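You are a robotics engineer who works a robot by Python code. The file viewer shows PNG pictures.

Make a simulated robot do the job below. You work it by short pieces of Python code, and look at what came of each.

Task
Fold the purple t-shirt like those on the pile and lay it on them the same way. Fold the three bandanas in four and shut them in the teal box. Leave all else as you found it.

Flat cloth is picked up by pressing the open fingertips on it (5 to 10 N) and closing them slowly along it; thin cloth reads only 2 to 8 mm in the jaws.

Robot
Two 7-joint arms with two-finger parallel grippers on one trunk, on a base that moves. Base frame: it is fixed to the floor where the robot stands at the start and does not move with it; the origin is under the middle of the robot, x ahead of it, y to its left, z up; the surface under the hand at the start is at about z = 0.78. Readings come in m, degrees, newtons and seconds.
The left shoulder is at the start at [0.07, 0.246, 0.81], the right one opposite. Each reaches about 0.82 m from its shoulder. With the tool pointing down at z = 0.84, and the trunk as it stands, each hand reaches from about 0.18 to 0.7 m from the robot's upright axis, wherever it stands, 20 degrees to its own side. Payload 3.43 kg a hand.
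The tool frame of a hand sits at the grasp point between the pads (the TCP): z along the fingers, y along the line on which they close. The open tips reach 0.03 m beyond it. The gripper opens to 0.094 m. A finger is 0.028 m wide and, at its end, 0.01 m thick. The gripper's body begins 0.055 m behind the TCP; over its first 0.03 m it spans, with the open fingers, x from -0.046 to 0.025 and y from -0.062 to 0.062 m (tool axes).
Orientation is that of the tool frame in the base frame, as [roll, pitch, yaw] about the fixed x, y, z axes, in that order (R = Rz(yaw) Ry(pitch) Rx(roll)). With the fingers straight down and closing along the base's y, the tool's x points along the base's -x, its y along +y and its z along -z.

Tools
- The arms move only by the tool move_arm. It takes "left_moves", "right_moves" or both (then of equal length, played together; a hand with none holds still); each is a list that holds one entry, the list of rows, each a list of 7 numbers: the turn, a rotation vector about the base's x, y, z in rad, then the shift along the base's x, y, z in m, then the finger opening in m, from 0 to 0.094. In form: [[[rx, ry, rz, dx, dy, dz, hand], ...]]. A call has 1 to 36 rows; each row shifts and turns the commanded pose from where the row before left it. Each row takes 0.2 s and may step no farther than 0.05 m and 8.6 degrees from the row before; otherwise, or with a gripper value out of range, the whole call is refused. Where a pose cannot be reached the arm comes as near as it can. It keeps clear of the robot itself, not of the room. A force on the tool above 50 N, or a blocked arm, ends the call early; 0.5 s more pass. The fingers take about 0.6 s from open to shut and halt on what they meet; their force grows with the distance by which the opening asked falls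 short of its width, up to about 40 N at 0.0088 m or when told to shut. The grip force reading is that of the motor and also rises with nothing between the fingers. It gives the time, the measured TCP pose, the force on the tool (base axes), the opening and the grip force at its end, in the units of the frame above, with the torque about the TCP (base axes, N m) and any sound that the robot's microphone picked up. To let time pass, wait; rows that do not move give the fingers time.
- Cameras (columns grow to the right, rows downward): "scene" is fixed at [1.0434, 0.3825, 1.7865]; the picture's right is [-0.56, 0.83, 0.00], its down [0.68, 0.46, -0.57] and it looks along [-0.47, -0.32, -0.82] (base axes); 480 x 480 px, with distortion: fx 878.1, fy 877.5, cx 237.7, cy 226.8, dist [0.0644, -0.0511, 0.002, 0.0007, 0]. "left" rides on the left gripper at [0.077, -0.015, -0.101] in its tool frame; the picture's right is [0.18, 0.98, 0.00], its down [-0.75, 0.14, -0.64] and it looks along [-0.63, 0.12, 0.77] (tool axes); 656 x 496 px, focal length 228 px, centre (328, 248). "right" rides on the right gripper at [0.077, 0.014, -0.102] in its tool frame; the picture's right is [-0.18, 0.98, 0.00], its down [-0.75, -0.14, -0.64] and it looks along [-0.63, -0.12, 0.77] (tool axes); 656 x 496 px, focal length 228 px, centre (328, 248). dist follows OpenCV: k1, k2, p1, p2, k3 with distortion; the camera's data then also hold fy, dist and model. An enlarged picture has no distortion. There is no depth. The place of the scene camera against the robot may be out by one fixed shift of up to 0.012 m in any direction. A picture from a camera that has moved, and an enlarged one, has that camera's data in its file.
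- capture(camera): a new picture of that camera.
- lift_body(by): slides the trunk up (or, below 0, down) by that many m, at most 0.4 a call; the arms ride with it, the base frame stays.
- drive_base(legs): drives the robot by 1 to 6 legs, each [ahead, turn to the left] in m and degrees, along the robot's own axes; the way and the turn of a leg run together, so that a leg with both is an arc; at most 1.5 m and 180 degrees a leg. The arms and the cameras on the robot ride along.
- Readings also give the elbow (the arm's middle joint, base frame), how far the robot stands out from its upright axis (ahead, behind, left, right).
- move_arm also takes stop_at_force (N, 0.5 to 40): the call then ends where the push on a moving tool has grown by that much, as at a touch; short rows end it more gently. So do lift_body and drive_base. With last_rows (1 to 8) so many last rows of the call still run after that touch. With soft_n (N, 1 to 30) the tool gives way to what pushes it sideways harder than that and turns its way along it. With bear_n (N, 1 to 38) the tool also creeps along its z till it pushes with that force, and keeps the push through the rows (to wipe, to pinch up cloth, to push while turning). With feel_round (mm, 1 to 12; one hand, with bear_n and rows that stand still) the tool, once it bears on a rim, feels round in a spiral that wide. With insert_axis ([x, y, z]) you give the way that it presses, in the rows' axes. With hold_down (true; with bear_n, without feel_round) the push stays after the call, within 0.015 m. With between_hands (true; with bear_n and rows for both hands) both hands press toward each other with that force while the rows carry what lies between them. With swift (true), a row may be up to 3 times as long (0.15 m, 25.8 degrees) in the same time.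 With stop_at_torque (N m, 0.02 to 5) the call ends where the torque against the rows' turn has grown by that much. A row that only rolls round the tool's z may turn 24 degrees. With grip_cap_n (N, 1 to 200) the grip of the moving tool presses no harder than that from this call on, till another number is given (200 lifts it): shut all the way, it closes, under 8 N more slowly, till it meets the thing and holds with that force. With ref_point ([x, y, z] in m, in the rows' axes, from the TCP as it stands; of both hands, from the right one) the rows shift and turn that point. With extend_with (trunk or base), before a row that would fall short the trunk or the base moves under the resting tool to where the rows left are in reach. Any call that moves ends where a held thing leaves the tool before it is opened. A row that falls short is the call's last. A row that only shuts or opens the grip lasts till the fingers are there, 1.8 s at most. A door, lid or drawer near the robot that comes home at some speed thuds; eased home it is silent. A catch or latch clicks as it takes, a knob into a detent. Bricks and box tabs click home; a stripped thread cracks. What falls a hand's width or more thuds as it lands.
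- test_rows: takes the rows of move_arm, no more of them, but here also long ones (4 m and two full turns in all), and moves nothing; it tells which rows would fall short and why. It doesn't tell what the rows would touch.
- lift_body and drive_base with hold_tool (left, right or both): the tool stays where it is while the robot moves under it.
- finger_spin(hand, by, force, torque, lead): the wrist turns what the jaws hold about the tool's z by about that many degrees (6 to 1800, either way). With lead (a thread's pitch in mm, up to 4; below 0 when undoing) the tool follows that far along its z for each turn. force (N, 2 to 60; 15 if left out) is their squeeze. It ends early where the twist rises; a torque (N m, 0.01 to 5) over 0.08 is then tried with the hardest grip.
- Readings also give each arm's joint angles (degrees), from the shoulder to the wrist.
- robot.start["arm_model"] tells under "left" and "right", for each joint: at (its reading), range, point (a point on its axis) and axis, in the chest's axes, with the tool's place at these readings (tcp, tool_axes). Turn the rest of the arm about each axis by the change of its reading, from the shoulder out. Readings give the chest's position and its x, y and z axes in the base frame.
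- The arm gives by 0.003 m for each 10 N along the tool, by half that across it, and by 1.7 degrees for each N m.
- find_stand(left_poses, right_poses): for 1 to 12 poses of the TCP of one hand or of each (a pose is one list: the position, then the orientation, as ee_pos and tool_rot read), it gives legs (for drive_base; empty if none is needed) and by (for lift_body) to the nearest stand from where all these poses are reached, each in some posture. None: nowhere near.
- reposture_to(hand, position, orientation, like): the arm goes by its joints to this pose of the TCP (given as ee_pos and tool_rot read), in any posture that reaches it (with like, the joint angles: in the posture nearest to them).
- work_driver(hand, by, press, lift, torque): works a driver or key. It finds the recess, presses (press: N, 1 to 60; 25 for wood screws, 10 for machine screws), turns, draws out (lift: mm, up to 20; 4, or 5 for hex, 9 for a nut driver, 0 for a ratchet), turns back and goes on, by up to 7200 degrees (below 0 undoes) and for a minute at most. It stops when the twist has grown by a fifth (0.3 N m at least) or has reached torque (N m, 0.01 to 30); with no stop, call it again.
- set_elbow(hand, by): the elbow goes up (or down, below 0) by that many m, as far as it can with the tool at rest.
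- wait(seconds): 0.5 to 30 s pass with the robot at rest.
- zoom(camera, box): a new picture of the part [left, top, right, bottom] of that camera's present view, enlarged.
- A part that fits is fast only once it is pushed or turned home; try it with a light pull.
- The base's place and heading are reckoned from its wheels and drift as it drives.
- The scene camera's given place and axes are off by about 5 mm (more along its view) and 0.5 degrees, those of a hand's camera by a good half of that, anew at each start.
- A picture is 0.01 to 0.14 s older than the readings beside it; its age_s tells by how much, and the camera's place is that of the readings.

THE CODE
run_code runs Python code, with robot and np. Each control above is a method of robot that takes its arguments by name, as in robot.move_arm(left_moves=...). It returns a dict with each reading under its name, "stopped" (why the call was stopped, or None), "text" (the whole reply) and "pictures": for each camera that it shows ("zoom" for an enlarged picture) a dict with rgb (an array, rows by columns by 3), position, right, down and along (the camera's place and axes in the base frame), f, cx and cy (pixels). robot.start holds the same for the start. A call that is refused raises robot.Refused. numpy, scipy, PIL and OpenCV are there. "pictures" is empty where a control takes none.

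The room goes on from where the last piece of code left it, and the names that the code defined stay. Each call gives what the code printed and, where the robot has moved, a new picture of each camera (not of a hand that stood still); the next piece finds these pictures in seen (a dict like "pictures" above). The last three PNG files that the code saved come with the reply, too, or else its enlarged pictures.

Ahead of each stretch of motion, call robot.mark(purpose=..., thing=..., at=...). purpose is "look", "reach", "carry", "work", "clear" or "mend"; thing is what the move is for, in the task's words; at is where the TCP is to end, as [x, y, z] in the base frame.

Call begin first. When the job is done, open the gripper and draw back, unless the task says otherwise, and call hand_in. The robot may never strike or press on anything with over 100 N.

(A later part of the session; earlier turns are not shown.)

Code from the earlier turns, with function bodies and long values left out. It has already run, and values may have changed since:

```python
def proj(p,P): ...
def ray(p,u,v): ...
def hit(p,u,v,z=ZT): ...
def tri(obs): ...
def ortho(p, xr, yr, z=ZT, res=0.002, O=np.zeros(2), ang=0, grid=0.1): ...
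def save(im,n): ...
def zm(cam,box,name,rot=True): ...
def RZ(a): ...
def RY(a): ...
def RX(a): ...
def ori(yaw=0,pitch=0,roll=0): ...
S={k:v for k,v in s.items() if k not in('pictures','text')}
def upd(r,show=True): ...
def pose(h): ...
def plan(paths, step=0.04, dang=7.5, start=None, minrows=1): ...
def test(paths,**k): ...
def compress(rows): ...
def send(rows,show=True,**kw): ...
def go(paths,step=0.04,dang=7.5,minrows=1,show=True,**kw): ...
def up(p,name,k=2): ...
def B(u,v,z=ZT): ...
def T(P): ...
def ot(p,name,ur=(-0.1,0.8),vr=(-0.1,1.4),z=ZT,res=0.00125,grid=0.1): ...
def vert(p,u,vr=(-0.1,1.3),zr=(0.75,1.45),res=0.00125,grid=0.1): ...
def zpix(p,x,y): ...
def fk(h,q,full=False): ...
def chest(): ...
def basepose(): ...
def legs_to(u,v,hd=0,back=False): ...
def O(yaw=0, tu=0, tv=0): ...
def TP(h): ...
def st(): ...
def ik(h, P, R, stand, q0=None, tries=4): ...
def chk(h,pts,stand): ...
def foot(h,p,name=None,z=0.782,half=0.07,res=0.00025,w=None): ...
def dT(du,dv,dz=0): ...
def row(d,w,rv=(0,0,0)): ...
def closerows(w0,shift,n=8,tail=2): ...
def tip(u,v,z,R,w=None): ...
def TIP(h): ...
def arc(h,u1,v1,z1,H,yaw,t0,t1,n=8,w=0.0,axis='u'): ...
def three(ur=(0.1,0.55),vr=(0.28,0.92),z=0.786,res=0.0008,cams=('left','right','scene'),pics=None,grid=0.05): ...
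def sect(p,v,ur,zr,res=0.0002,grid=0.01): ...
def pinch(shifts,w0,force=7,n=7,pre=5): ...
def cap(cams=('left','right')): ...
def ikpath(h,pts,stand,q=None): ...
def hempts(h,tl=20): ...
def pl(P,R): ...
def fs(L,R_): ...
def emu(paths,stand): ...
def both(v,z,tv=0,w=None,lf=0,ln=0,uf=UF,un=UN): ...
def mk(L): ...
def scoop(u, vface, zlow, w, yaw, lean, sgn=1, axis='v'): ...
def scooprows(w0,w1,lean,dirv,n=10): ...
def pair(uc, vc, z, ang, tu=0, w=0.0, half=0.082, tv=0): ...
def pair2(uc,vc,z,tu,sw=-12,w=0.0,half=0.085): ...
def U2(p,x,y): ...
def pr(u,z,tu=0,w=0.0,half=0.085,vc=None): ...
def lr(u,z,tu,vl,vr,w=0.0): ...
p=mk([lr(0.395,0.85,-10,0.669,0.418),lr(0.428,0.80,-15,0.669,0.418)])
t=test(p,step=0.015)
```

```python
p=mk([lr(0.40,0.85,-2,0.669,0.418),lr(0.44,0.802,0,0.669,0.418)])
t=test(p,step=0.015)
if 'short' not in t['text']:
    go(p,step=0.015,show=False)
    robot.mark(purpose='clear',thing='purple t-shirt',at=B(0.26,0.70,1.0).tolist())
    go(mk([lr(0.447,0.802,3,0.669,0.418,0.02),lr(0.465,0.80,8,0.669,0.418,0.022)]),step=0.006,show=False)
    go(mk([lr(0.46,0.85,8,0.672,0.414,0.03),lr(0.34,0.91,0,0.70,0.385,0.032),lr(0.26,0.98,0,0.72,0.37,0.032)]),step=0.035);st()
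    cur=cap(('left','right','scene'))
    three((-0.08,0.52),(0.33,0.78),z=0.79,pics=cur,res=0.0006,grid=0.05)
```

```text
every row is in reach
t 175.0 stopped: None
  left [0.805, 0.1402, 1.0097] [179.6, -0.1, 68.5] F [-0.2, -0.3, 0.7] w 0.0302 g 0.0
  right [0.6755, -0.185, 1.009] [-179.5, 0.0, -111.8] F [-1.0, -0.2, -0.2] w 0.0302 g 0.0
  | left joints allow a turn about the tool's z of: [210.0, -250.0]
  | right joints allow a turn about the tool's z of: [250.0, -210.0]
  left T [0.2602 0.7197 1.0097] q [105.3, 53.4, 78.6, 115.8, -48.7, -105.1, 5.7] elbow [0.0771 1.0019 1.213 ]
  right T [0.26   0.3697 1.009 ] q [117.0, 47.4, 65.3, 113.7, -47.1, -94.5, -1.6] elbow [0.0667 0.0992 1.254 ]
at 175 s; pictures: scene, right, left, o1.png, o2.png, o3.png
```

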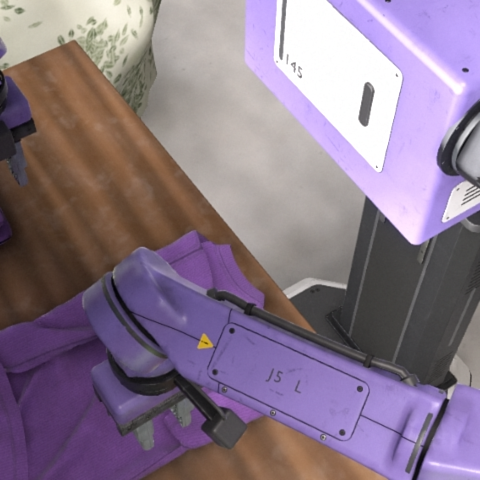

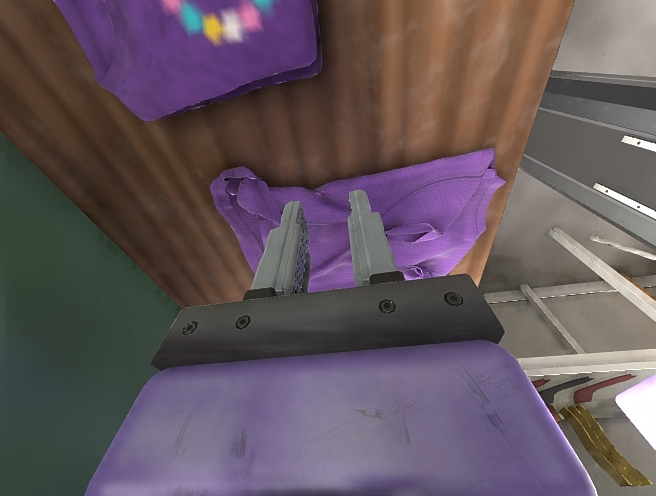

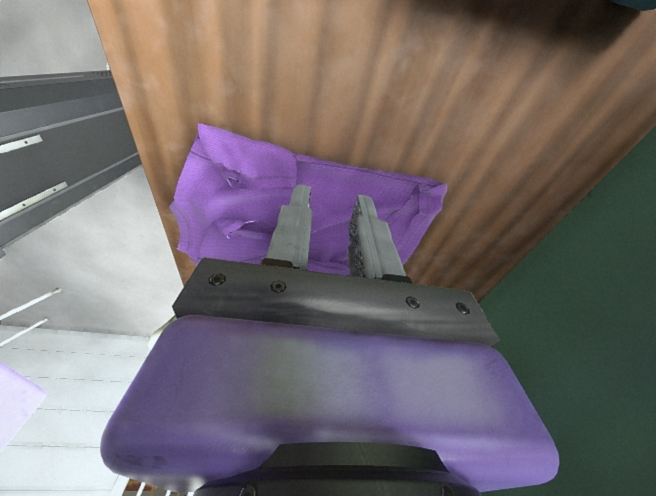

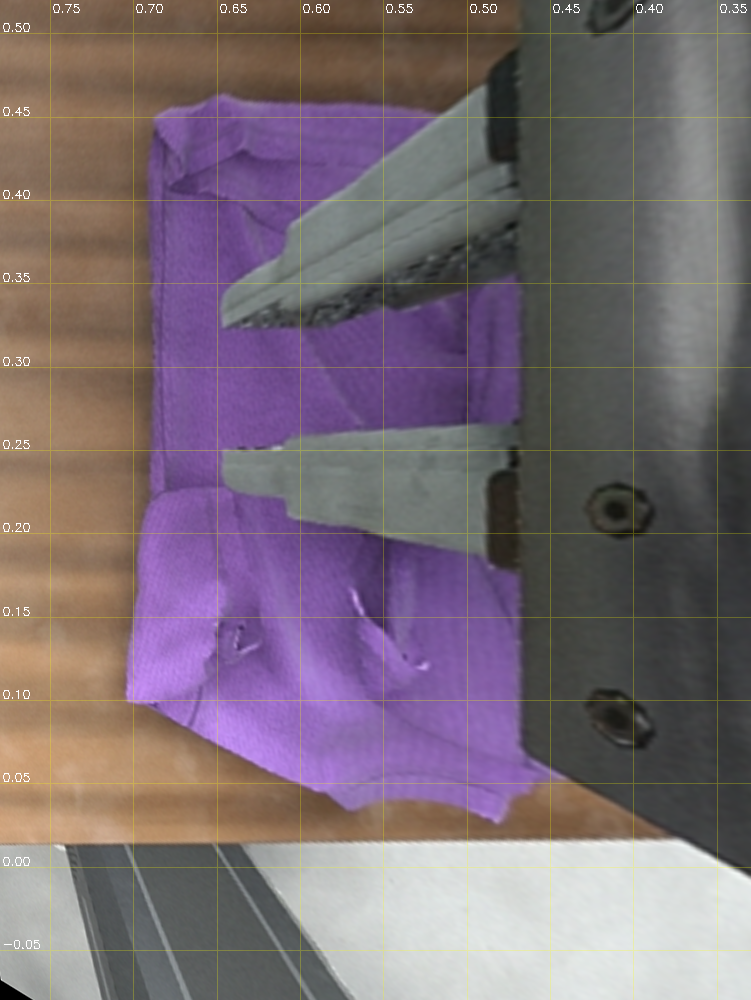

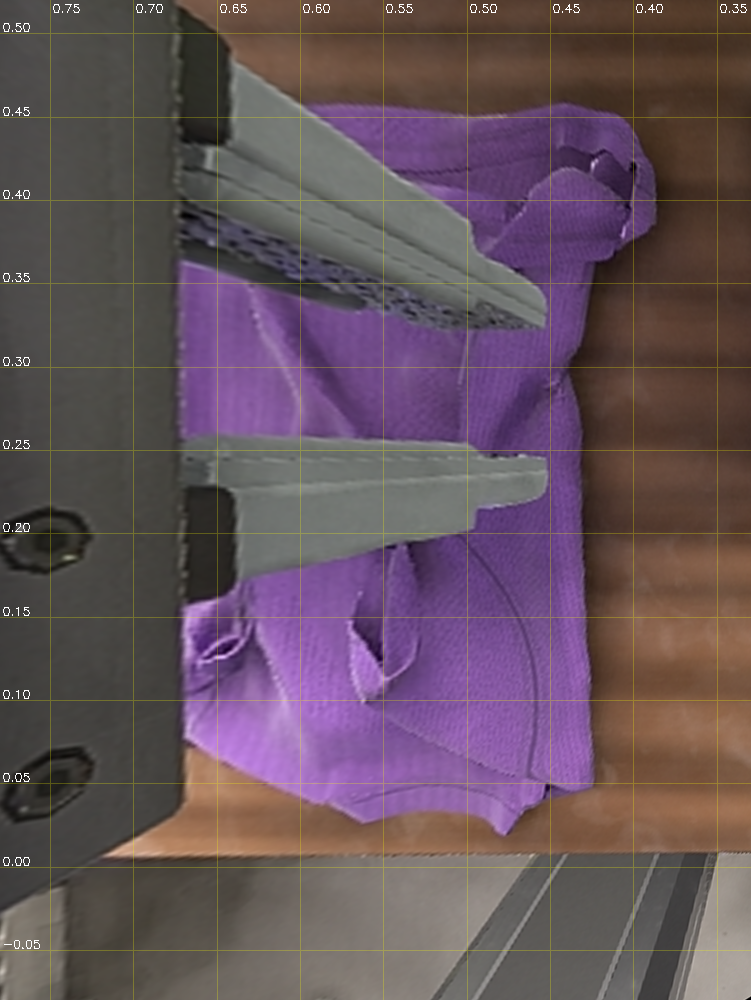

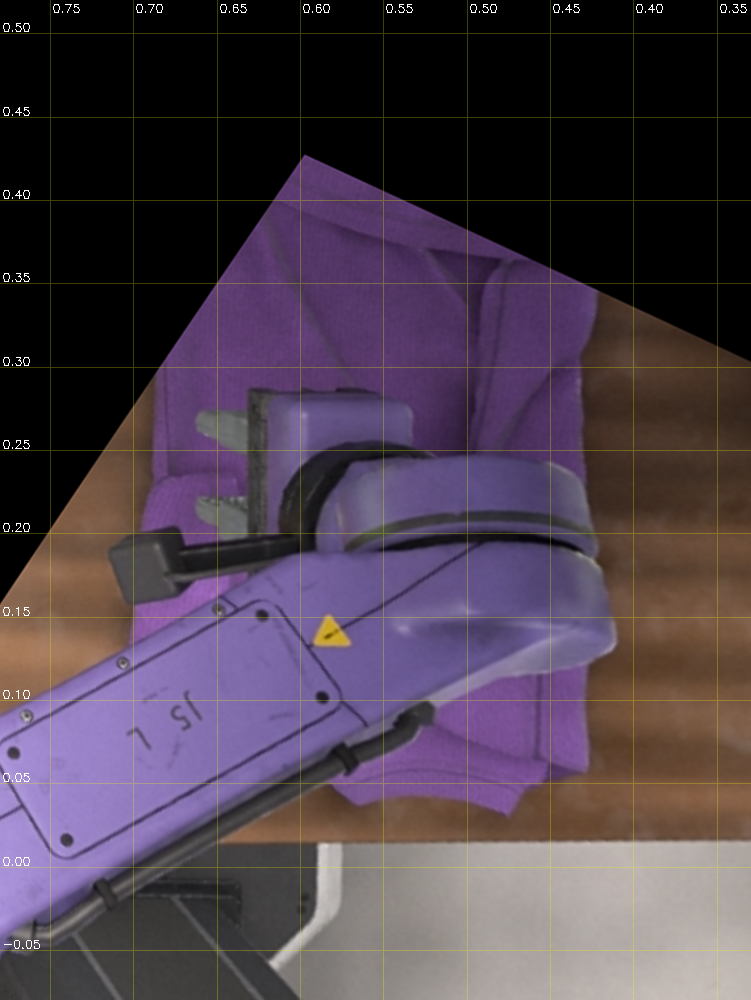

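```python
za=zm('right',[195,140,335,290],'z1.png');zb=zm('left',[160,110,330,270],'z2.png');zc=zm('left',[340,150,470,280],'z3.png')
```

```text
at 175 s; pictures: z1.png, z2.png, z3.png
```

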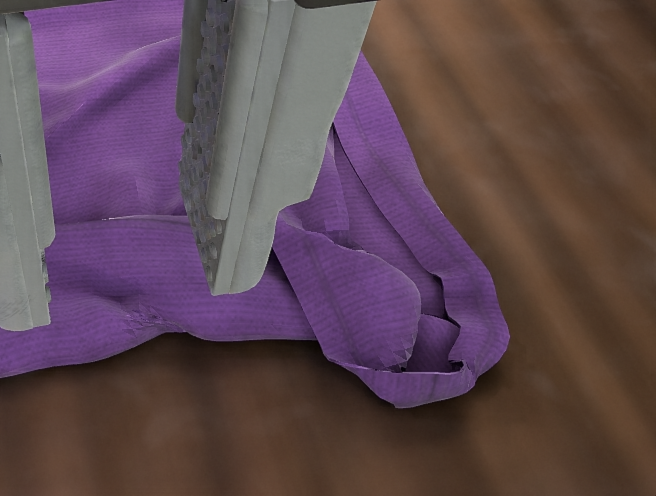

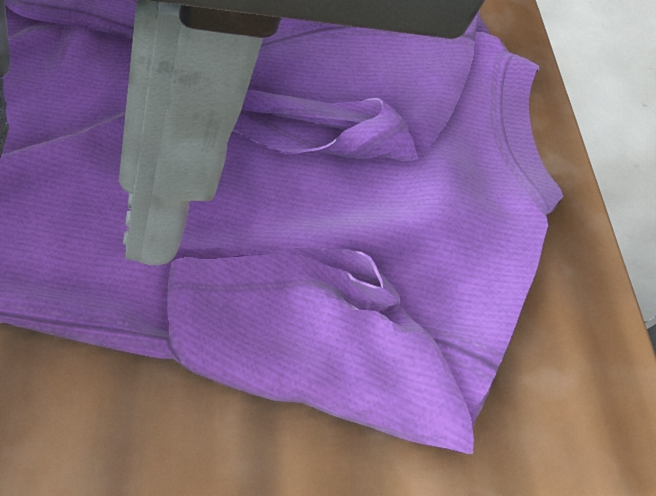

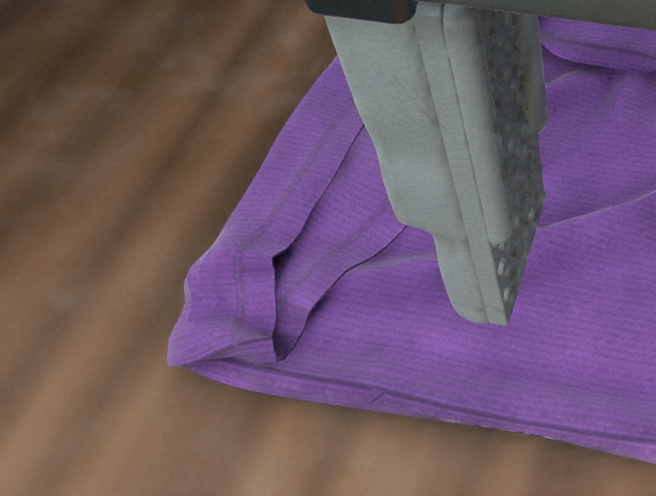

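```python
robot.mark(purpose='mend',thing='purple t-shirt, smooth the hem out',at=B(0.51,0.62,0.815).tolist())
p={'left':[tip(0.262,0.66,0.90,O(-35),0.06),tip(0.268,0.622,0.83,O(0),0.075)],'right':[tip(0.258,0.42,0.90,O(35),0.03),tip(0.262,0.462,0.83,O(0),0.022)]}
t=test(p,step=0.03)
if 'short' not in t['text']:
    go(p,step=0.03,show=False)
    upd(robot.drive_base(legs=[[0.07,0]]));print(basepose(),TIP('left'),TIP('right'))
    cur=cap(('left','right','scene'))
    three((0.2,0.55),(0.36,0.76),z=0.788,pics=cur,res=0.0005,grid=0.05)
```

```text
every row is in reach
t 180.2 stopped: None
  left [0.8391, 0.0211, 0.8597] [-179.9, 0.0, 158.1] F [0.2, -0.3, 0.2] w 0.0753 g 0.0
  right [0.7747, -0.1257, 0.8605] [179.8, -0.2, 158.8] F [-0.4, 0.0, 0.1] w 0.0213 g 0.1
(np.float64(-0.1214), np.float64(0.5449), np.float64(-1.0313146864317027)) [0.3359 0.6216 0.8297] [0.3301 0.4616 0.8305]
at 180 s; pictures: scene, right, left, o1.png, o2.png, o3.png
```

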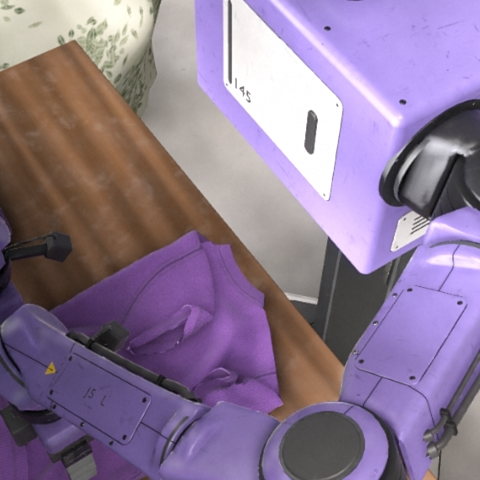

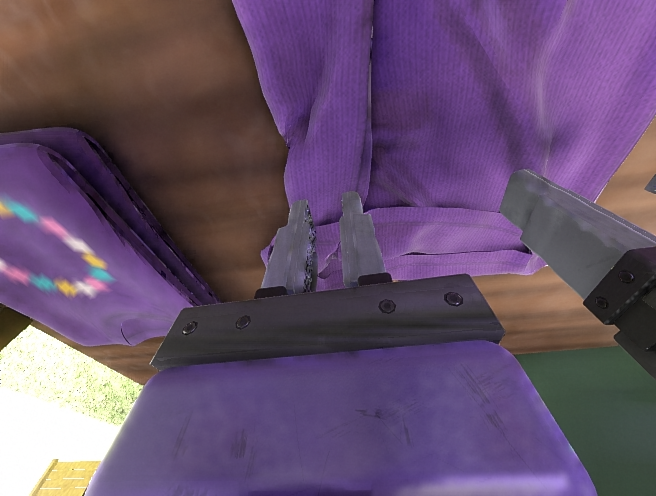

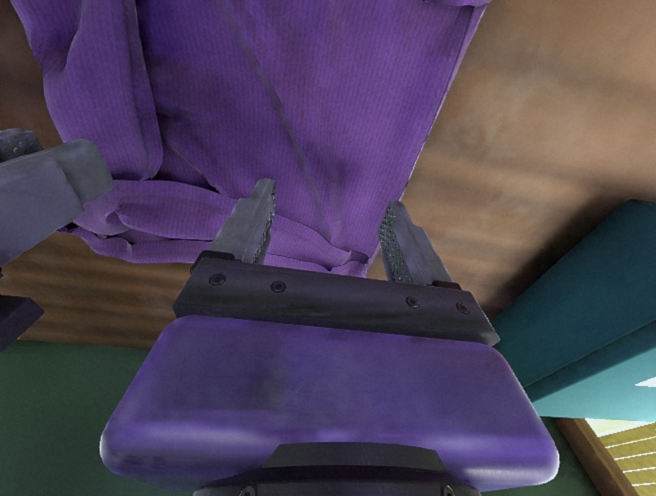

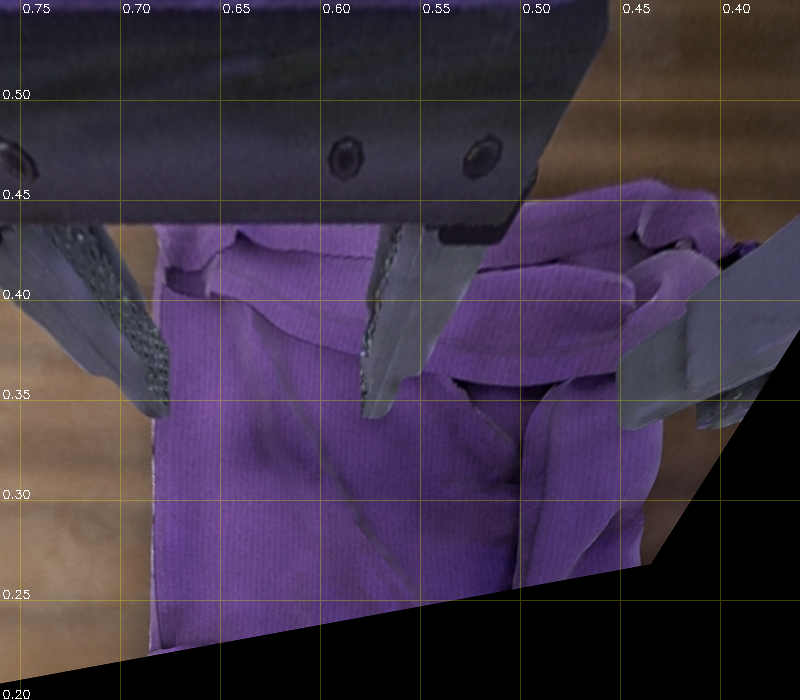

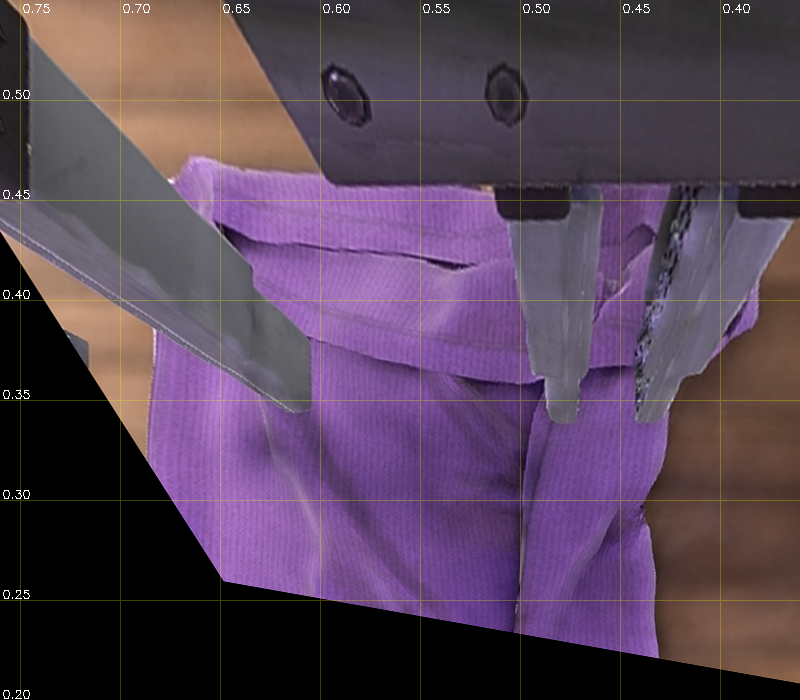

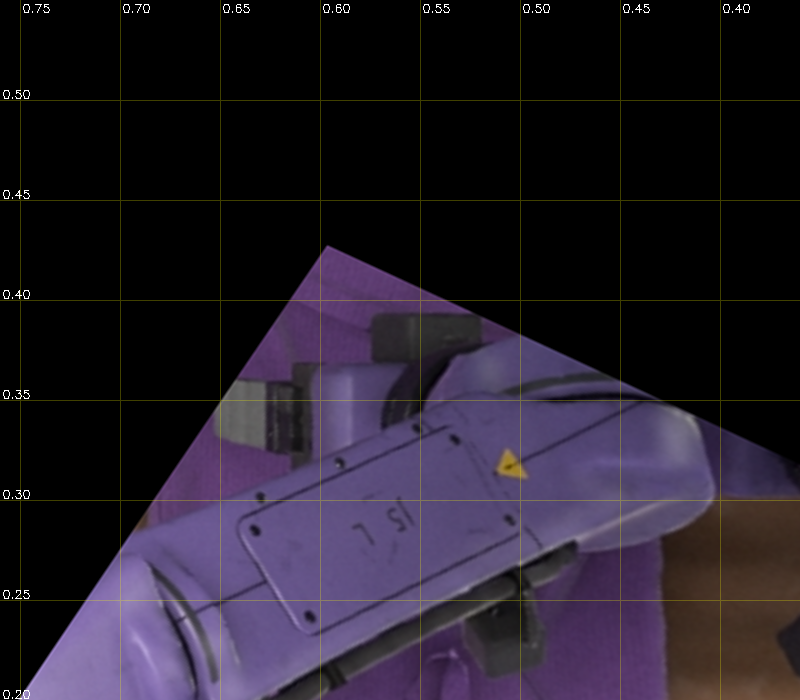

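```python
p={'left':[tip(0.340,0.620,0.7850,O(0),0.075)],'right':[tip(0.334,0.468,0.789,O(0),0.022)]}
go(p,step=0.012,show=False);print(S['left_wrist_force'],S['right_wrist_force'],TIP('left'),TIP('right'))
p={'left':[tip(0.42,0.620,0.7850,O(0),0.075),tip(0.508,0.620,0.7850,O(0),0.075)],'right':[tip(0.42,0.466,0.789,O(0),0.022),tip(0.508,0.464,0.789,O(0),0.022)]}
t=test(p,step=0.012)
if 'short' not in t['text']:
    go(p,step=0.012);print(TIP('left'),TIP('right'))
    cur=cap(('left','right','scene'))
    three((0.2,0.58),(0.36,0.76),z=0.788,pics=cur,res=0.0005,grid=0.05)
```

```text
[-0.6, -0.6, 0.2] [0.2, 0.3, 0.3] [0.3388 0.6197 0.7854] [0.3333 0.4681 0.7895]
every row is in reach
t 185.3 stopped: None
  left [0.9982, -0.0442, 0.8151] [-179.9, 0.0, 158.6] F [-0.6, -0.2, -0.3] w 0.0753 g 0.0
  right [0.9401, -0.1892, 0.8192] [179.8, -0.4, 158.3] F [-1.3, 0.2, 0.0] w 0.0213 g 0.0
  | left joints allow a turn about the tool's z of: [230.0, -120.0]
  | right joints allow a turn about the tool's z of: [120.0, -230.0]
[0.5079 0.6197 0.7851] [0.5072 0.4636 0.7892]
at 185 s; pictures: scene, right, left, o1.png, o2.png, o3.png
```

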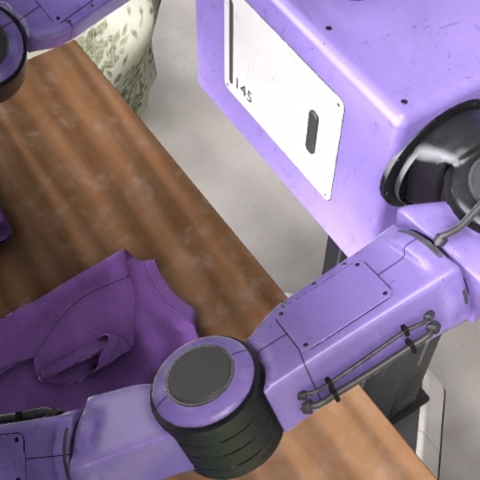

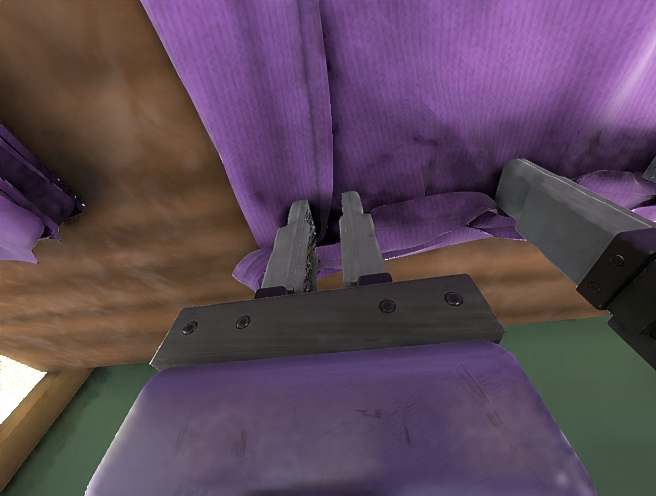

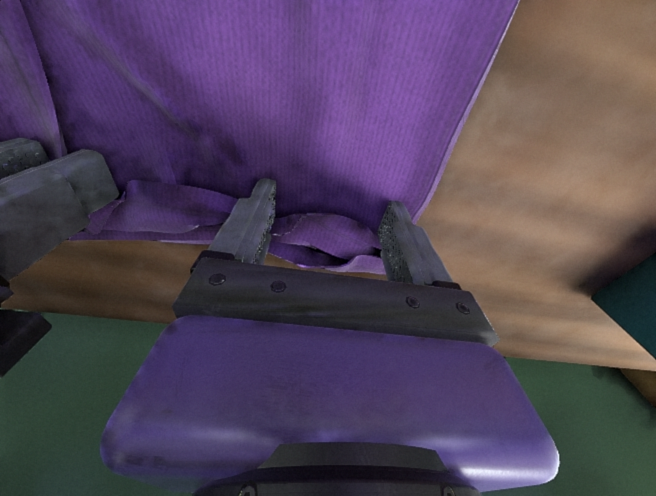

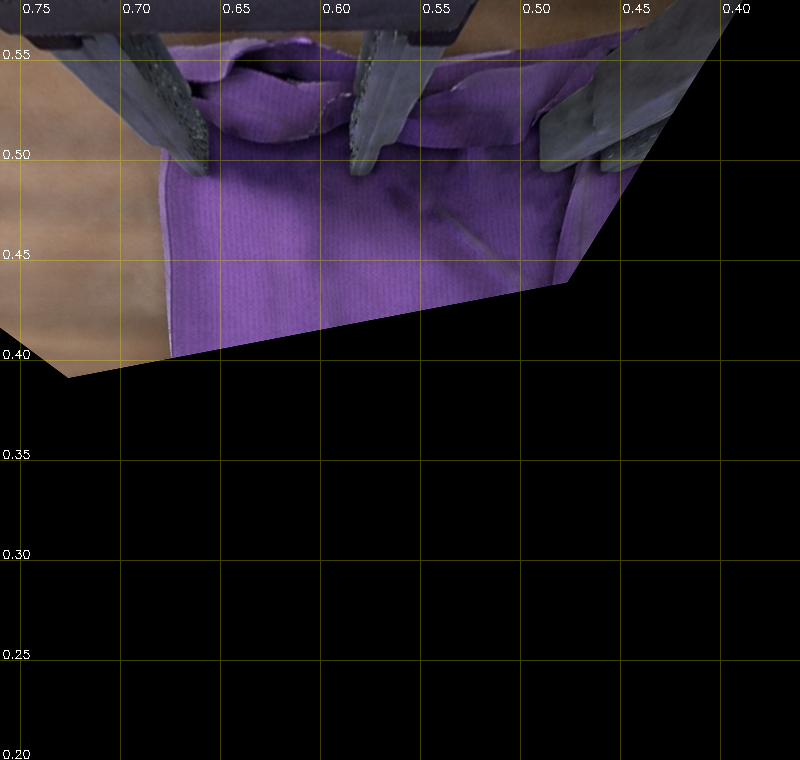

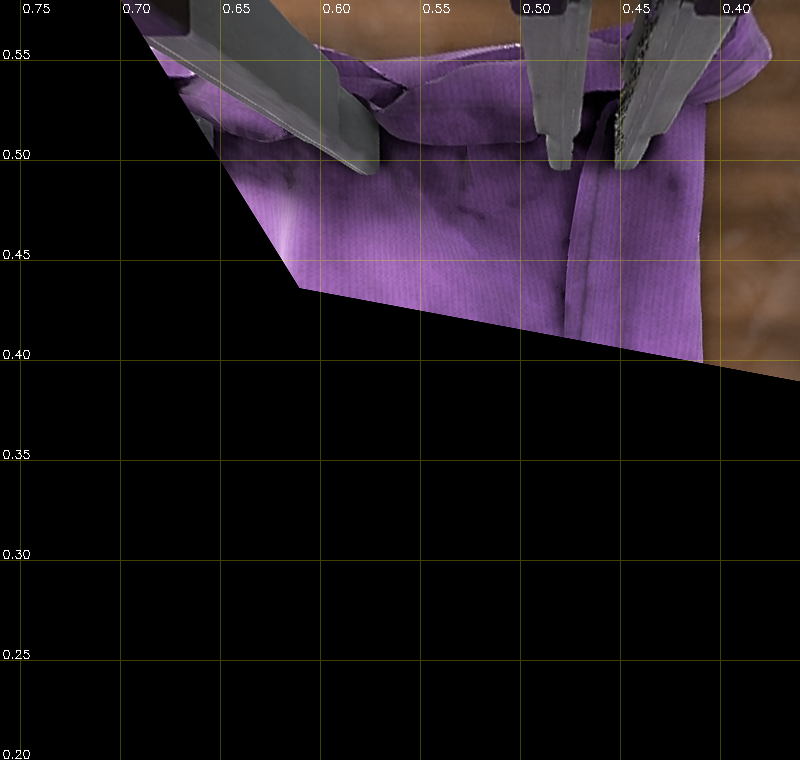

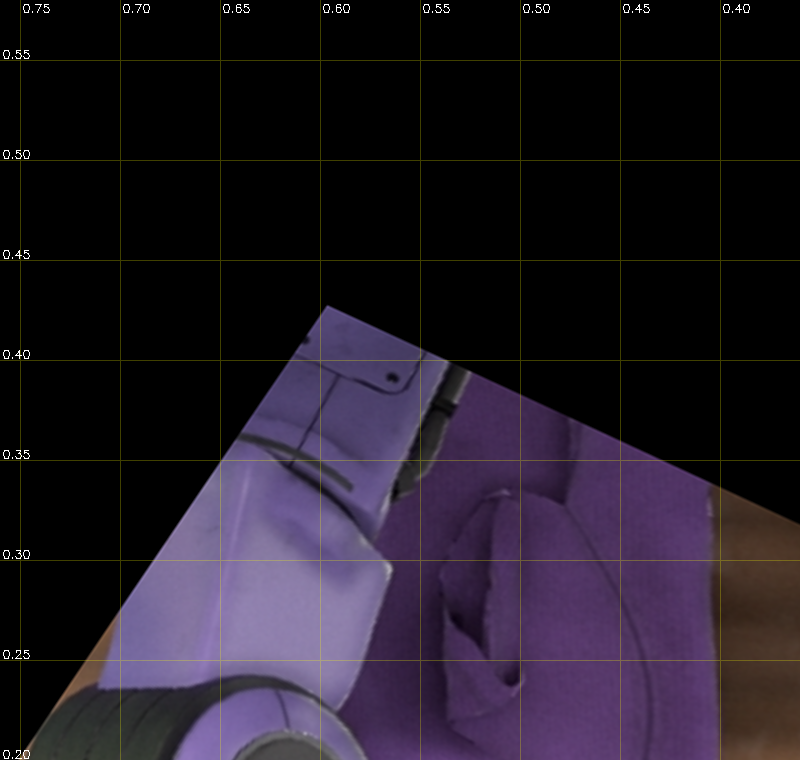

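```python
p={'left':[tip(0.528,0.620,0.798,O(0,7),0.075),tip(0.56,0.620,0.799,O(0,16),0.075),tip(0.598,0.620,0.793,O(0,26),0.075)],
   'right':[tip(0.528,0.462,0.802,O(0,7),0.022),tip(0.56,0.458,0.803,O(0,16),0.022),tip(0.598,0.454,0.797,O(0,26),0.022)]}
t=test(p,step=0.025)
if 'short' not in t['text']:
    go(p,step=0.025,dang=8);print(TIP('left'),TIP('right'))
    cur=cap(('left','right','scene'))
    three((0.25,0.68),(0.36,0.76),z=0.788,pics=cur,res=0.0005,grid=0.05)
```

```text
every row is in reach
t 186.6 stopped: None
  left [1.0703, -0.0723, 0.8203] [180.0, 25.9, 158.4] F [-1.4, -0.5, 1.4] w 0.0753 g 0.0
  right [1.0089, -0.2267, 0.8245] [-179.7, 26.1, 158.3] F [-1.3, -0.7, -1.1] w 0.0213 g 0.1
  | left joints allow a turn about the tool's z of: [230.0, -110.0]
  | right joints allow a turn about the tool's z of: [120.0, -230.0]
[0.5983 0.6202 0.7933] [0.5984 0.4539 0.7976]
at 187 s; pictures: scene, right, left, o1.png, o2.png, o3.png
```

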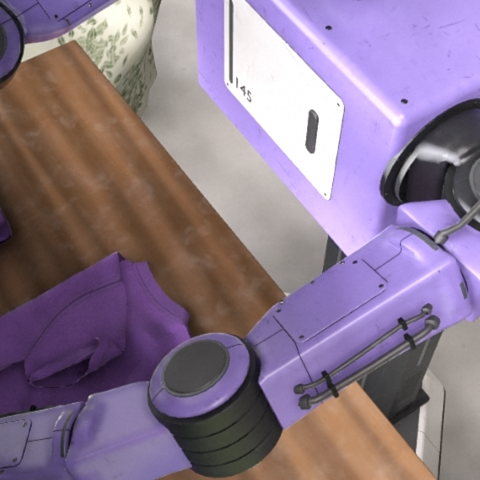

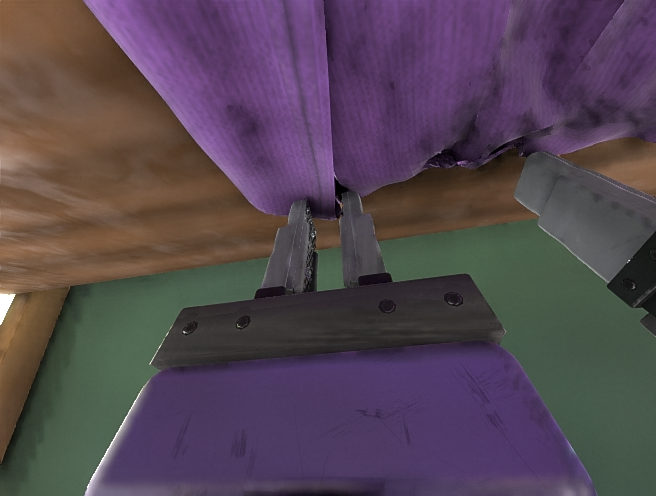

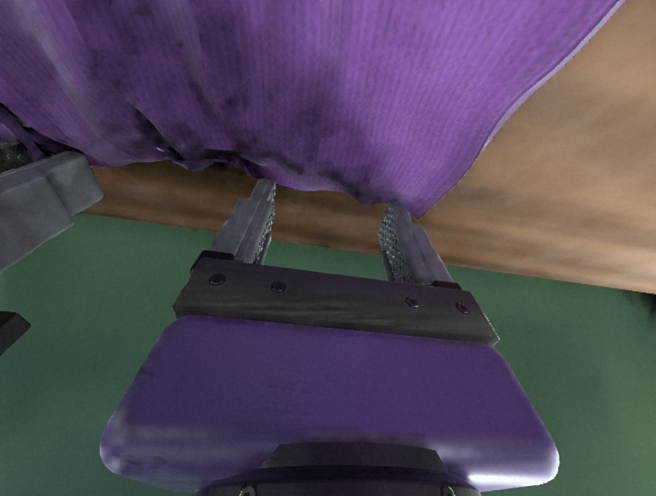

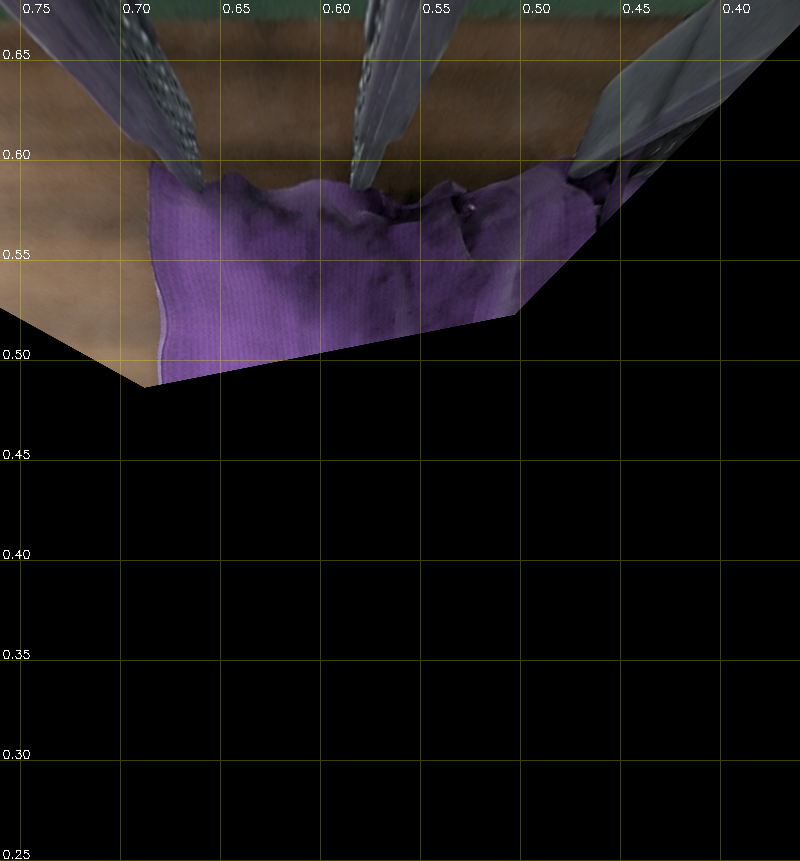

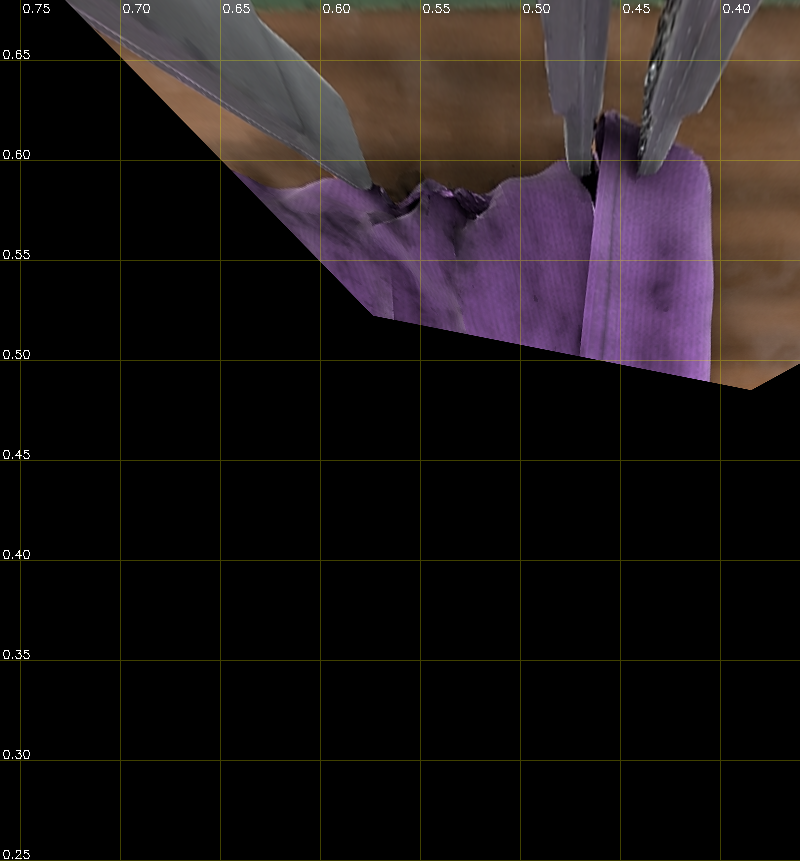

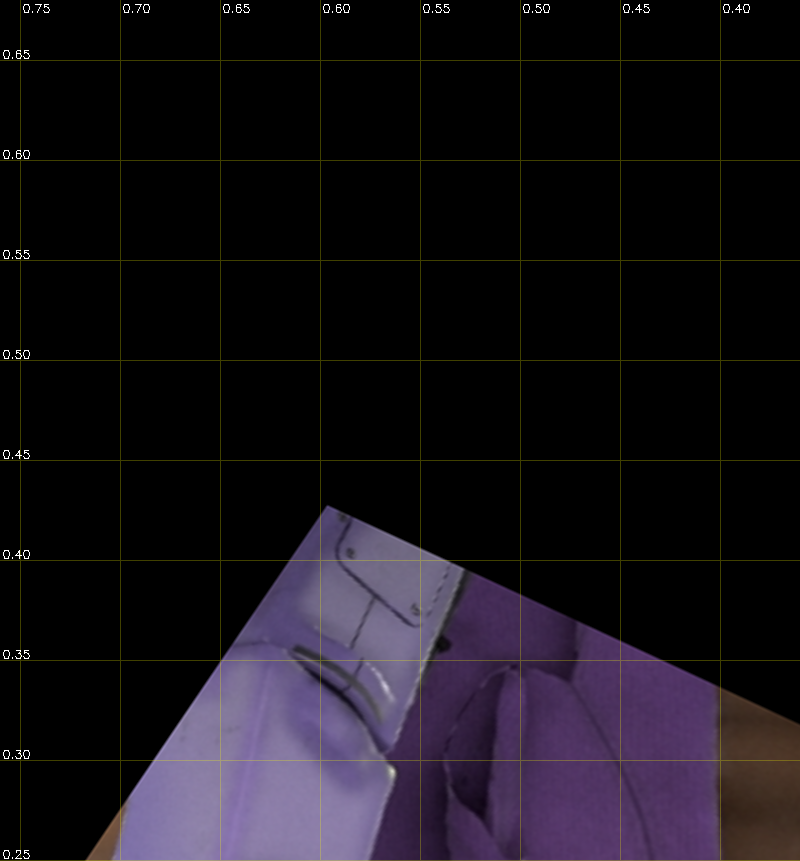

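```python
robot.mark(purpose='mend',thing='purple t-shirt, fold the left side in again',at=B(0.565,0.665,0.812).tolist())
p={'left':[tip(0.595,0.63,0.84,O(0,24),0.05),tip(0.53,0.70,0.885,O(0,10),0.03)],'right':[tip(0.595,0.454,0.84,O(0,24),0.025),tip(0.27,0.55,0.97,O(0,0),0.03)]}
t=test(p,step=0.035)
if 'short' not in t['text']:
    go(p,step=0.035,show=False)
    upd(robot.drive_base(legs=[[0.025,-11]],hold_tool='both'));print(basepose(),TIP('left'),TIP('right'))
    cur=cap(('left','right','scene'))
    three((0.05,0.66),(0.36,0.78),z=0.788,pics=cur,res=0.0006,grid=0.05)
```

```text
every row is in reach
t 193.5 stopped: None
  left [1.0434, 0.0257, 0.9145] [179.7, 10.2, 158.2] F [-1.2, -0.7, 0.6] w 0.0313 g 0.1
  right [0.7513, -0.0206, 0.999] [-180.0, 0.2, 158.2] F [-1.0, 0.1, -0.1] w 0.0313 g 0.0
(np.float64(-0.0986), np.float64(0.5409), np.float64(-11.931314686431705)) [0.5294 0.7015 0.885 ] [0.2698 0.5505 0.969 ]
at 193 s; pictures: scene, right, left, o1.png, o2.png, o3.png
```

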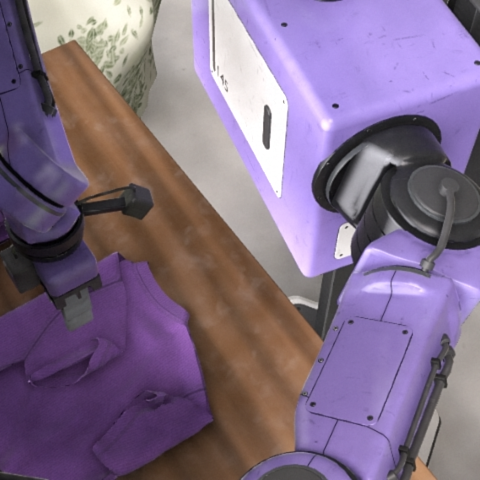

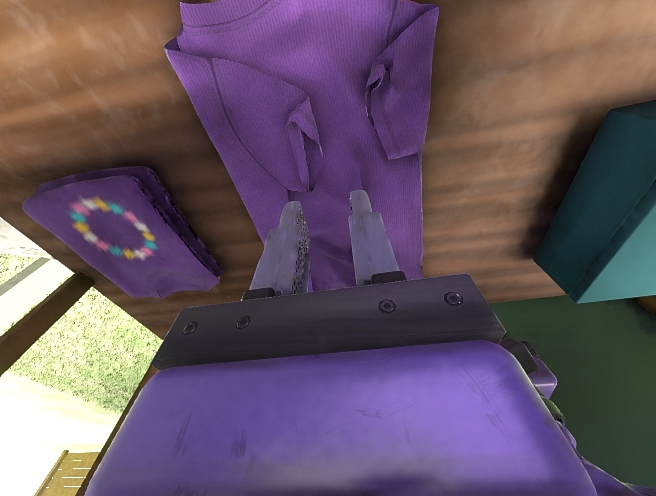

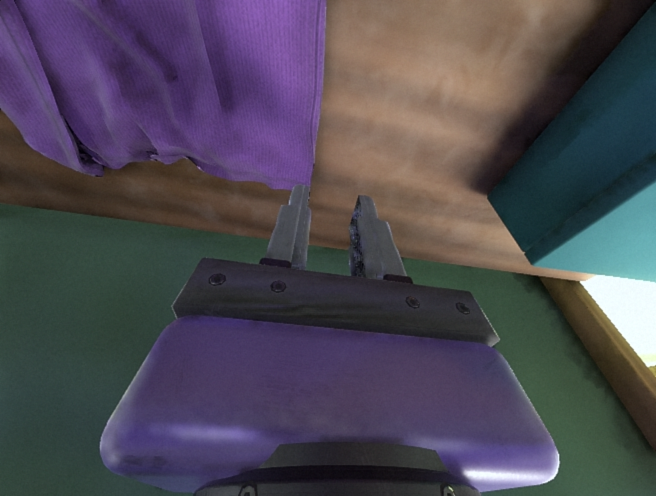

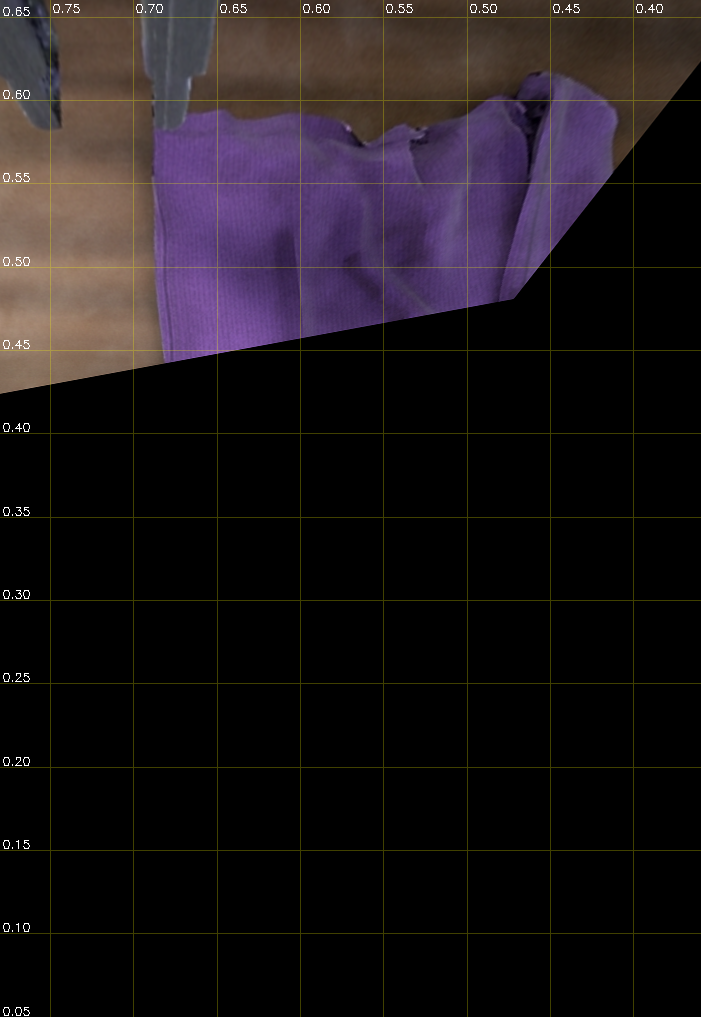

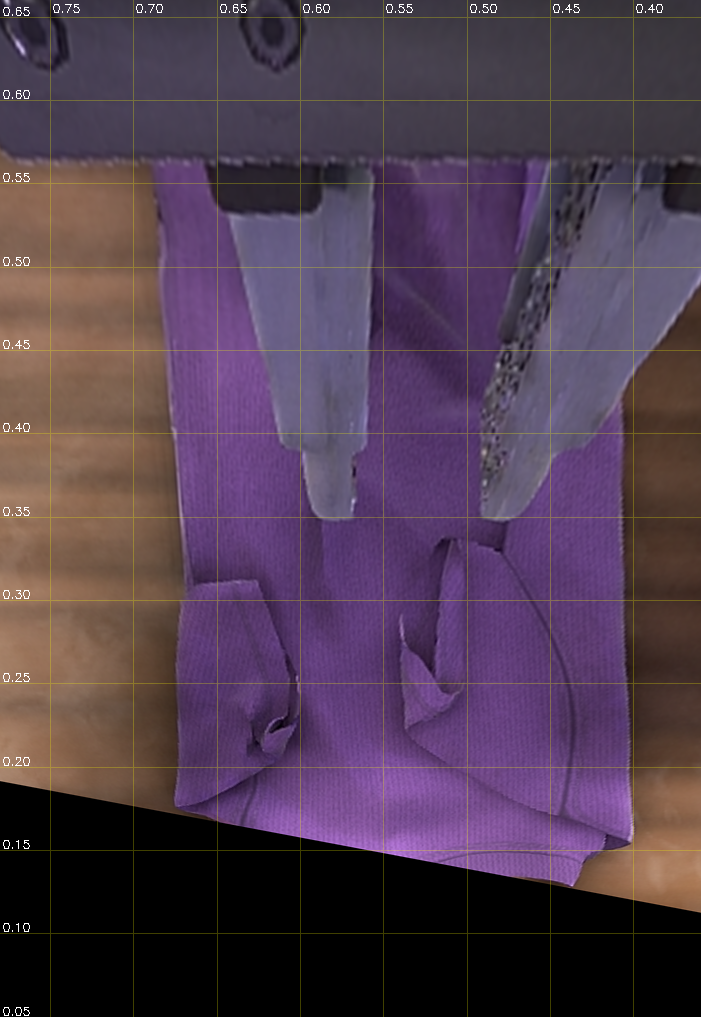

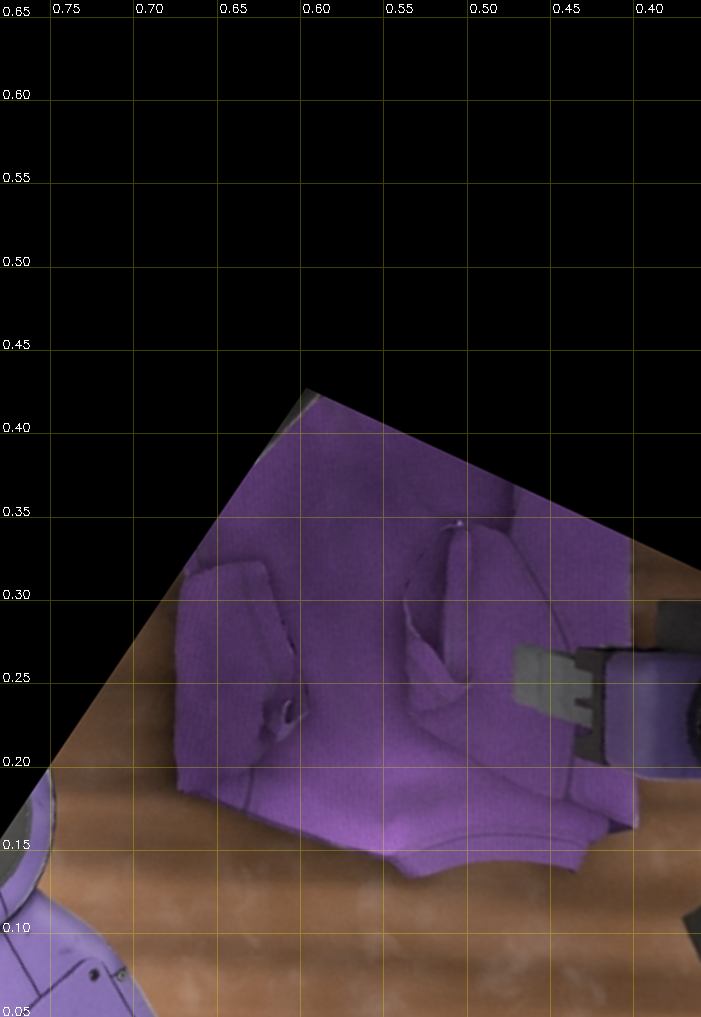

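```python
p={'left':[tip(0.558,0.672,0.83,O(0,2),0.03),tip(0.562,0.667,0.789,O(0),0.03)],'right':[tip(0.23,0.612,0.86,O(0),0.036),tip(0.222,0.624,0.795,O(0),0.036)]}
p2={'left':p['left']+[tip(0.562,0.60,0.82,O(0,6,10),0),tip(0.562,0.552,0.797,O(0,10,20),0)],'right':p['right']+[tip(0.222,0.56,0.83,O(0),0),tip(0.222,0.48,0.805,O(0),0)]}
t=test(p2,step=0.025)
if 'short' not in t['text']:
    go(p,step=0.025,show=False)
    pinch({'left':dT(0,-0.013),'right':dT(0,0)},{'left':0.03,'right':0.036},force=6.5,n=7)
    za=zm('right',[230,110,450,290],'z1.png');zb=zm('left',[210,110,430,290],'z2.png')
```

```text
every row is in reach
touch {'left': (array([0.5618, 0.6671, 0.8123]), [-0.5, -0.8, 6.2]), 'right': (array([0.2213, 0.6243, 0.8141]), [-0.3, 1.1, 6.8])} None
t 199.6 stopped: None
  left [1.0613, -0.0309, 0.8125] [-179.9, 0.2, 158.5] F [0.3, 2.1, 7.6] w 0.0043 g 7.6
  right [0.7337, 0.0663, 0.8144] [179.8, 0.4, 158.2] F [-0.3, 0.9, 6.8] w 0.0062 g 7.5
  | left joints allow a turn about the tool's z of: [230.0, -150.0]
  | right joints allow a turn about the tool's z of: [30.0, -290.0]
  left T [0.5616 0.6554 0.8125] q [86.4, 27.5, 63.0, 55.8, -54.4, -76.1, 59.4] elbow [0.3031 0.8205 1.138 ]
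  right T [0.2212 0.6247 0.8144] q [99.3, -19.5, 56.8, 90.1, -62.5, -63.1, 108.9] elbow [0.1998 0.3491 1.195 ]
at 200 s; pictures: scene, right, left, z1.png, z2.png
```

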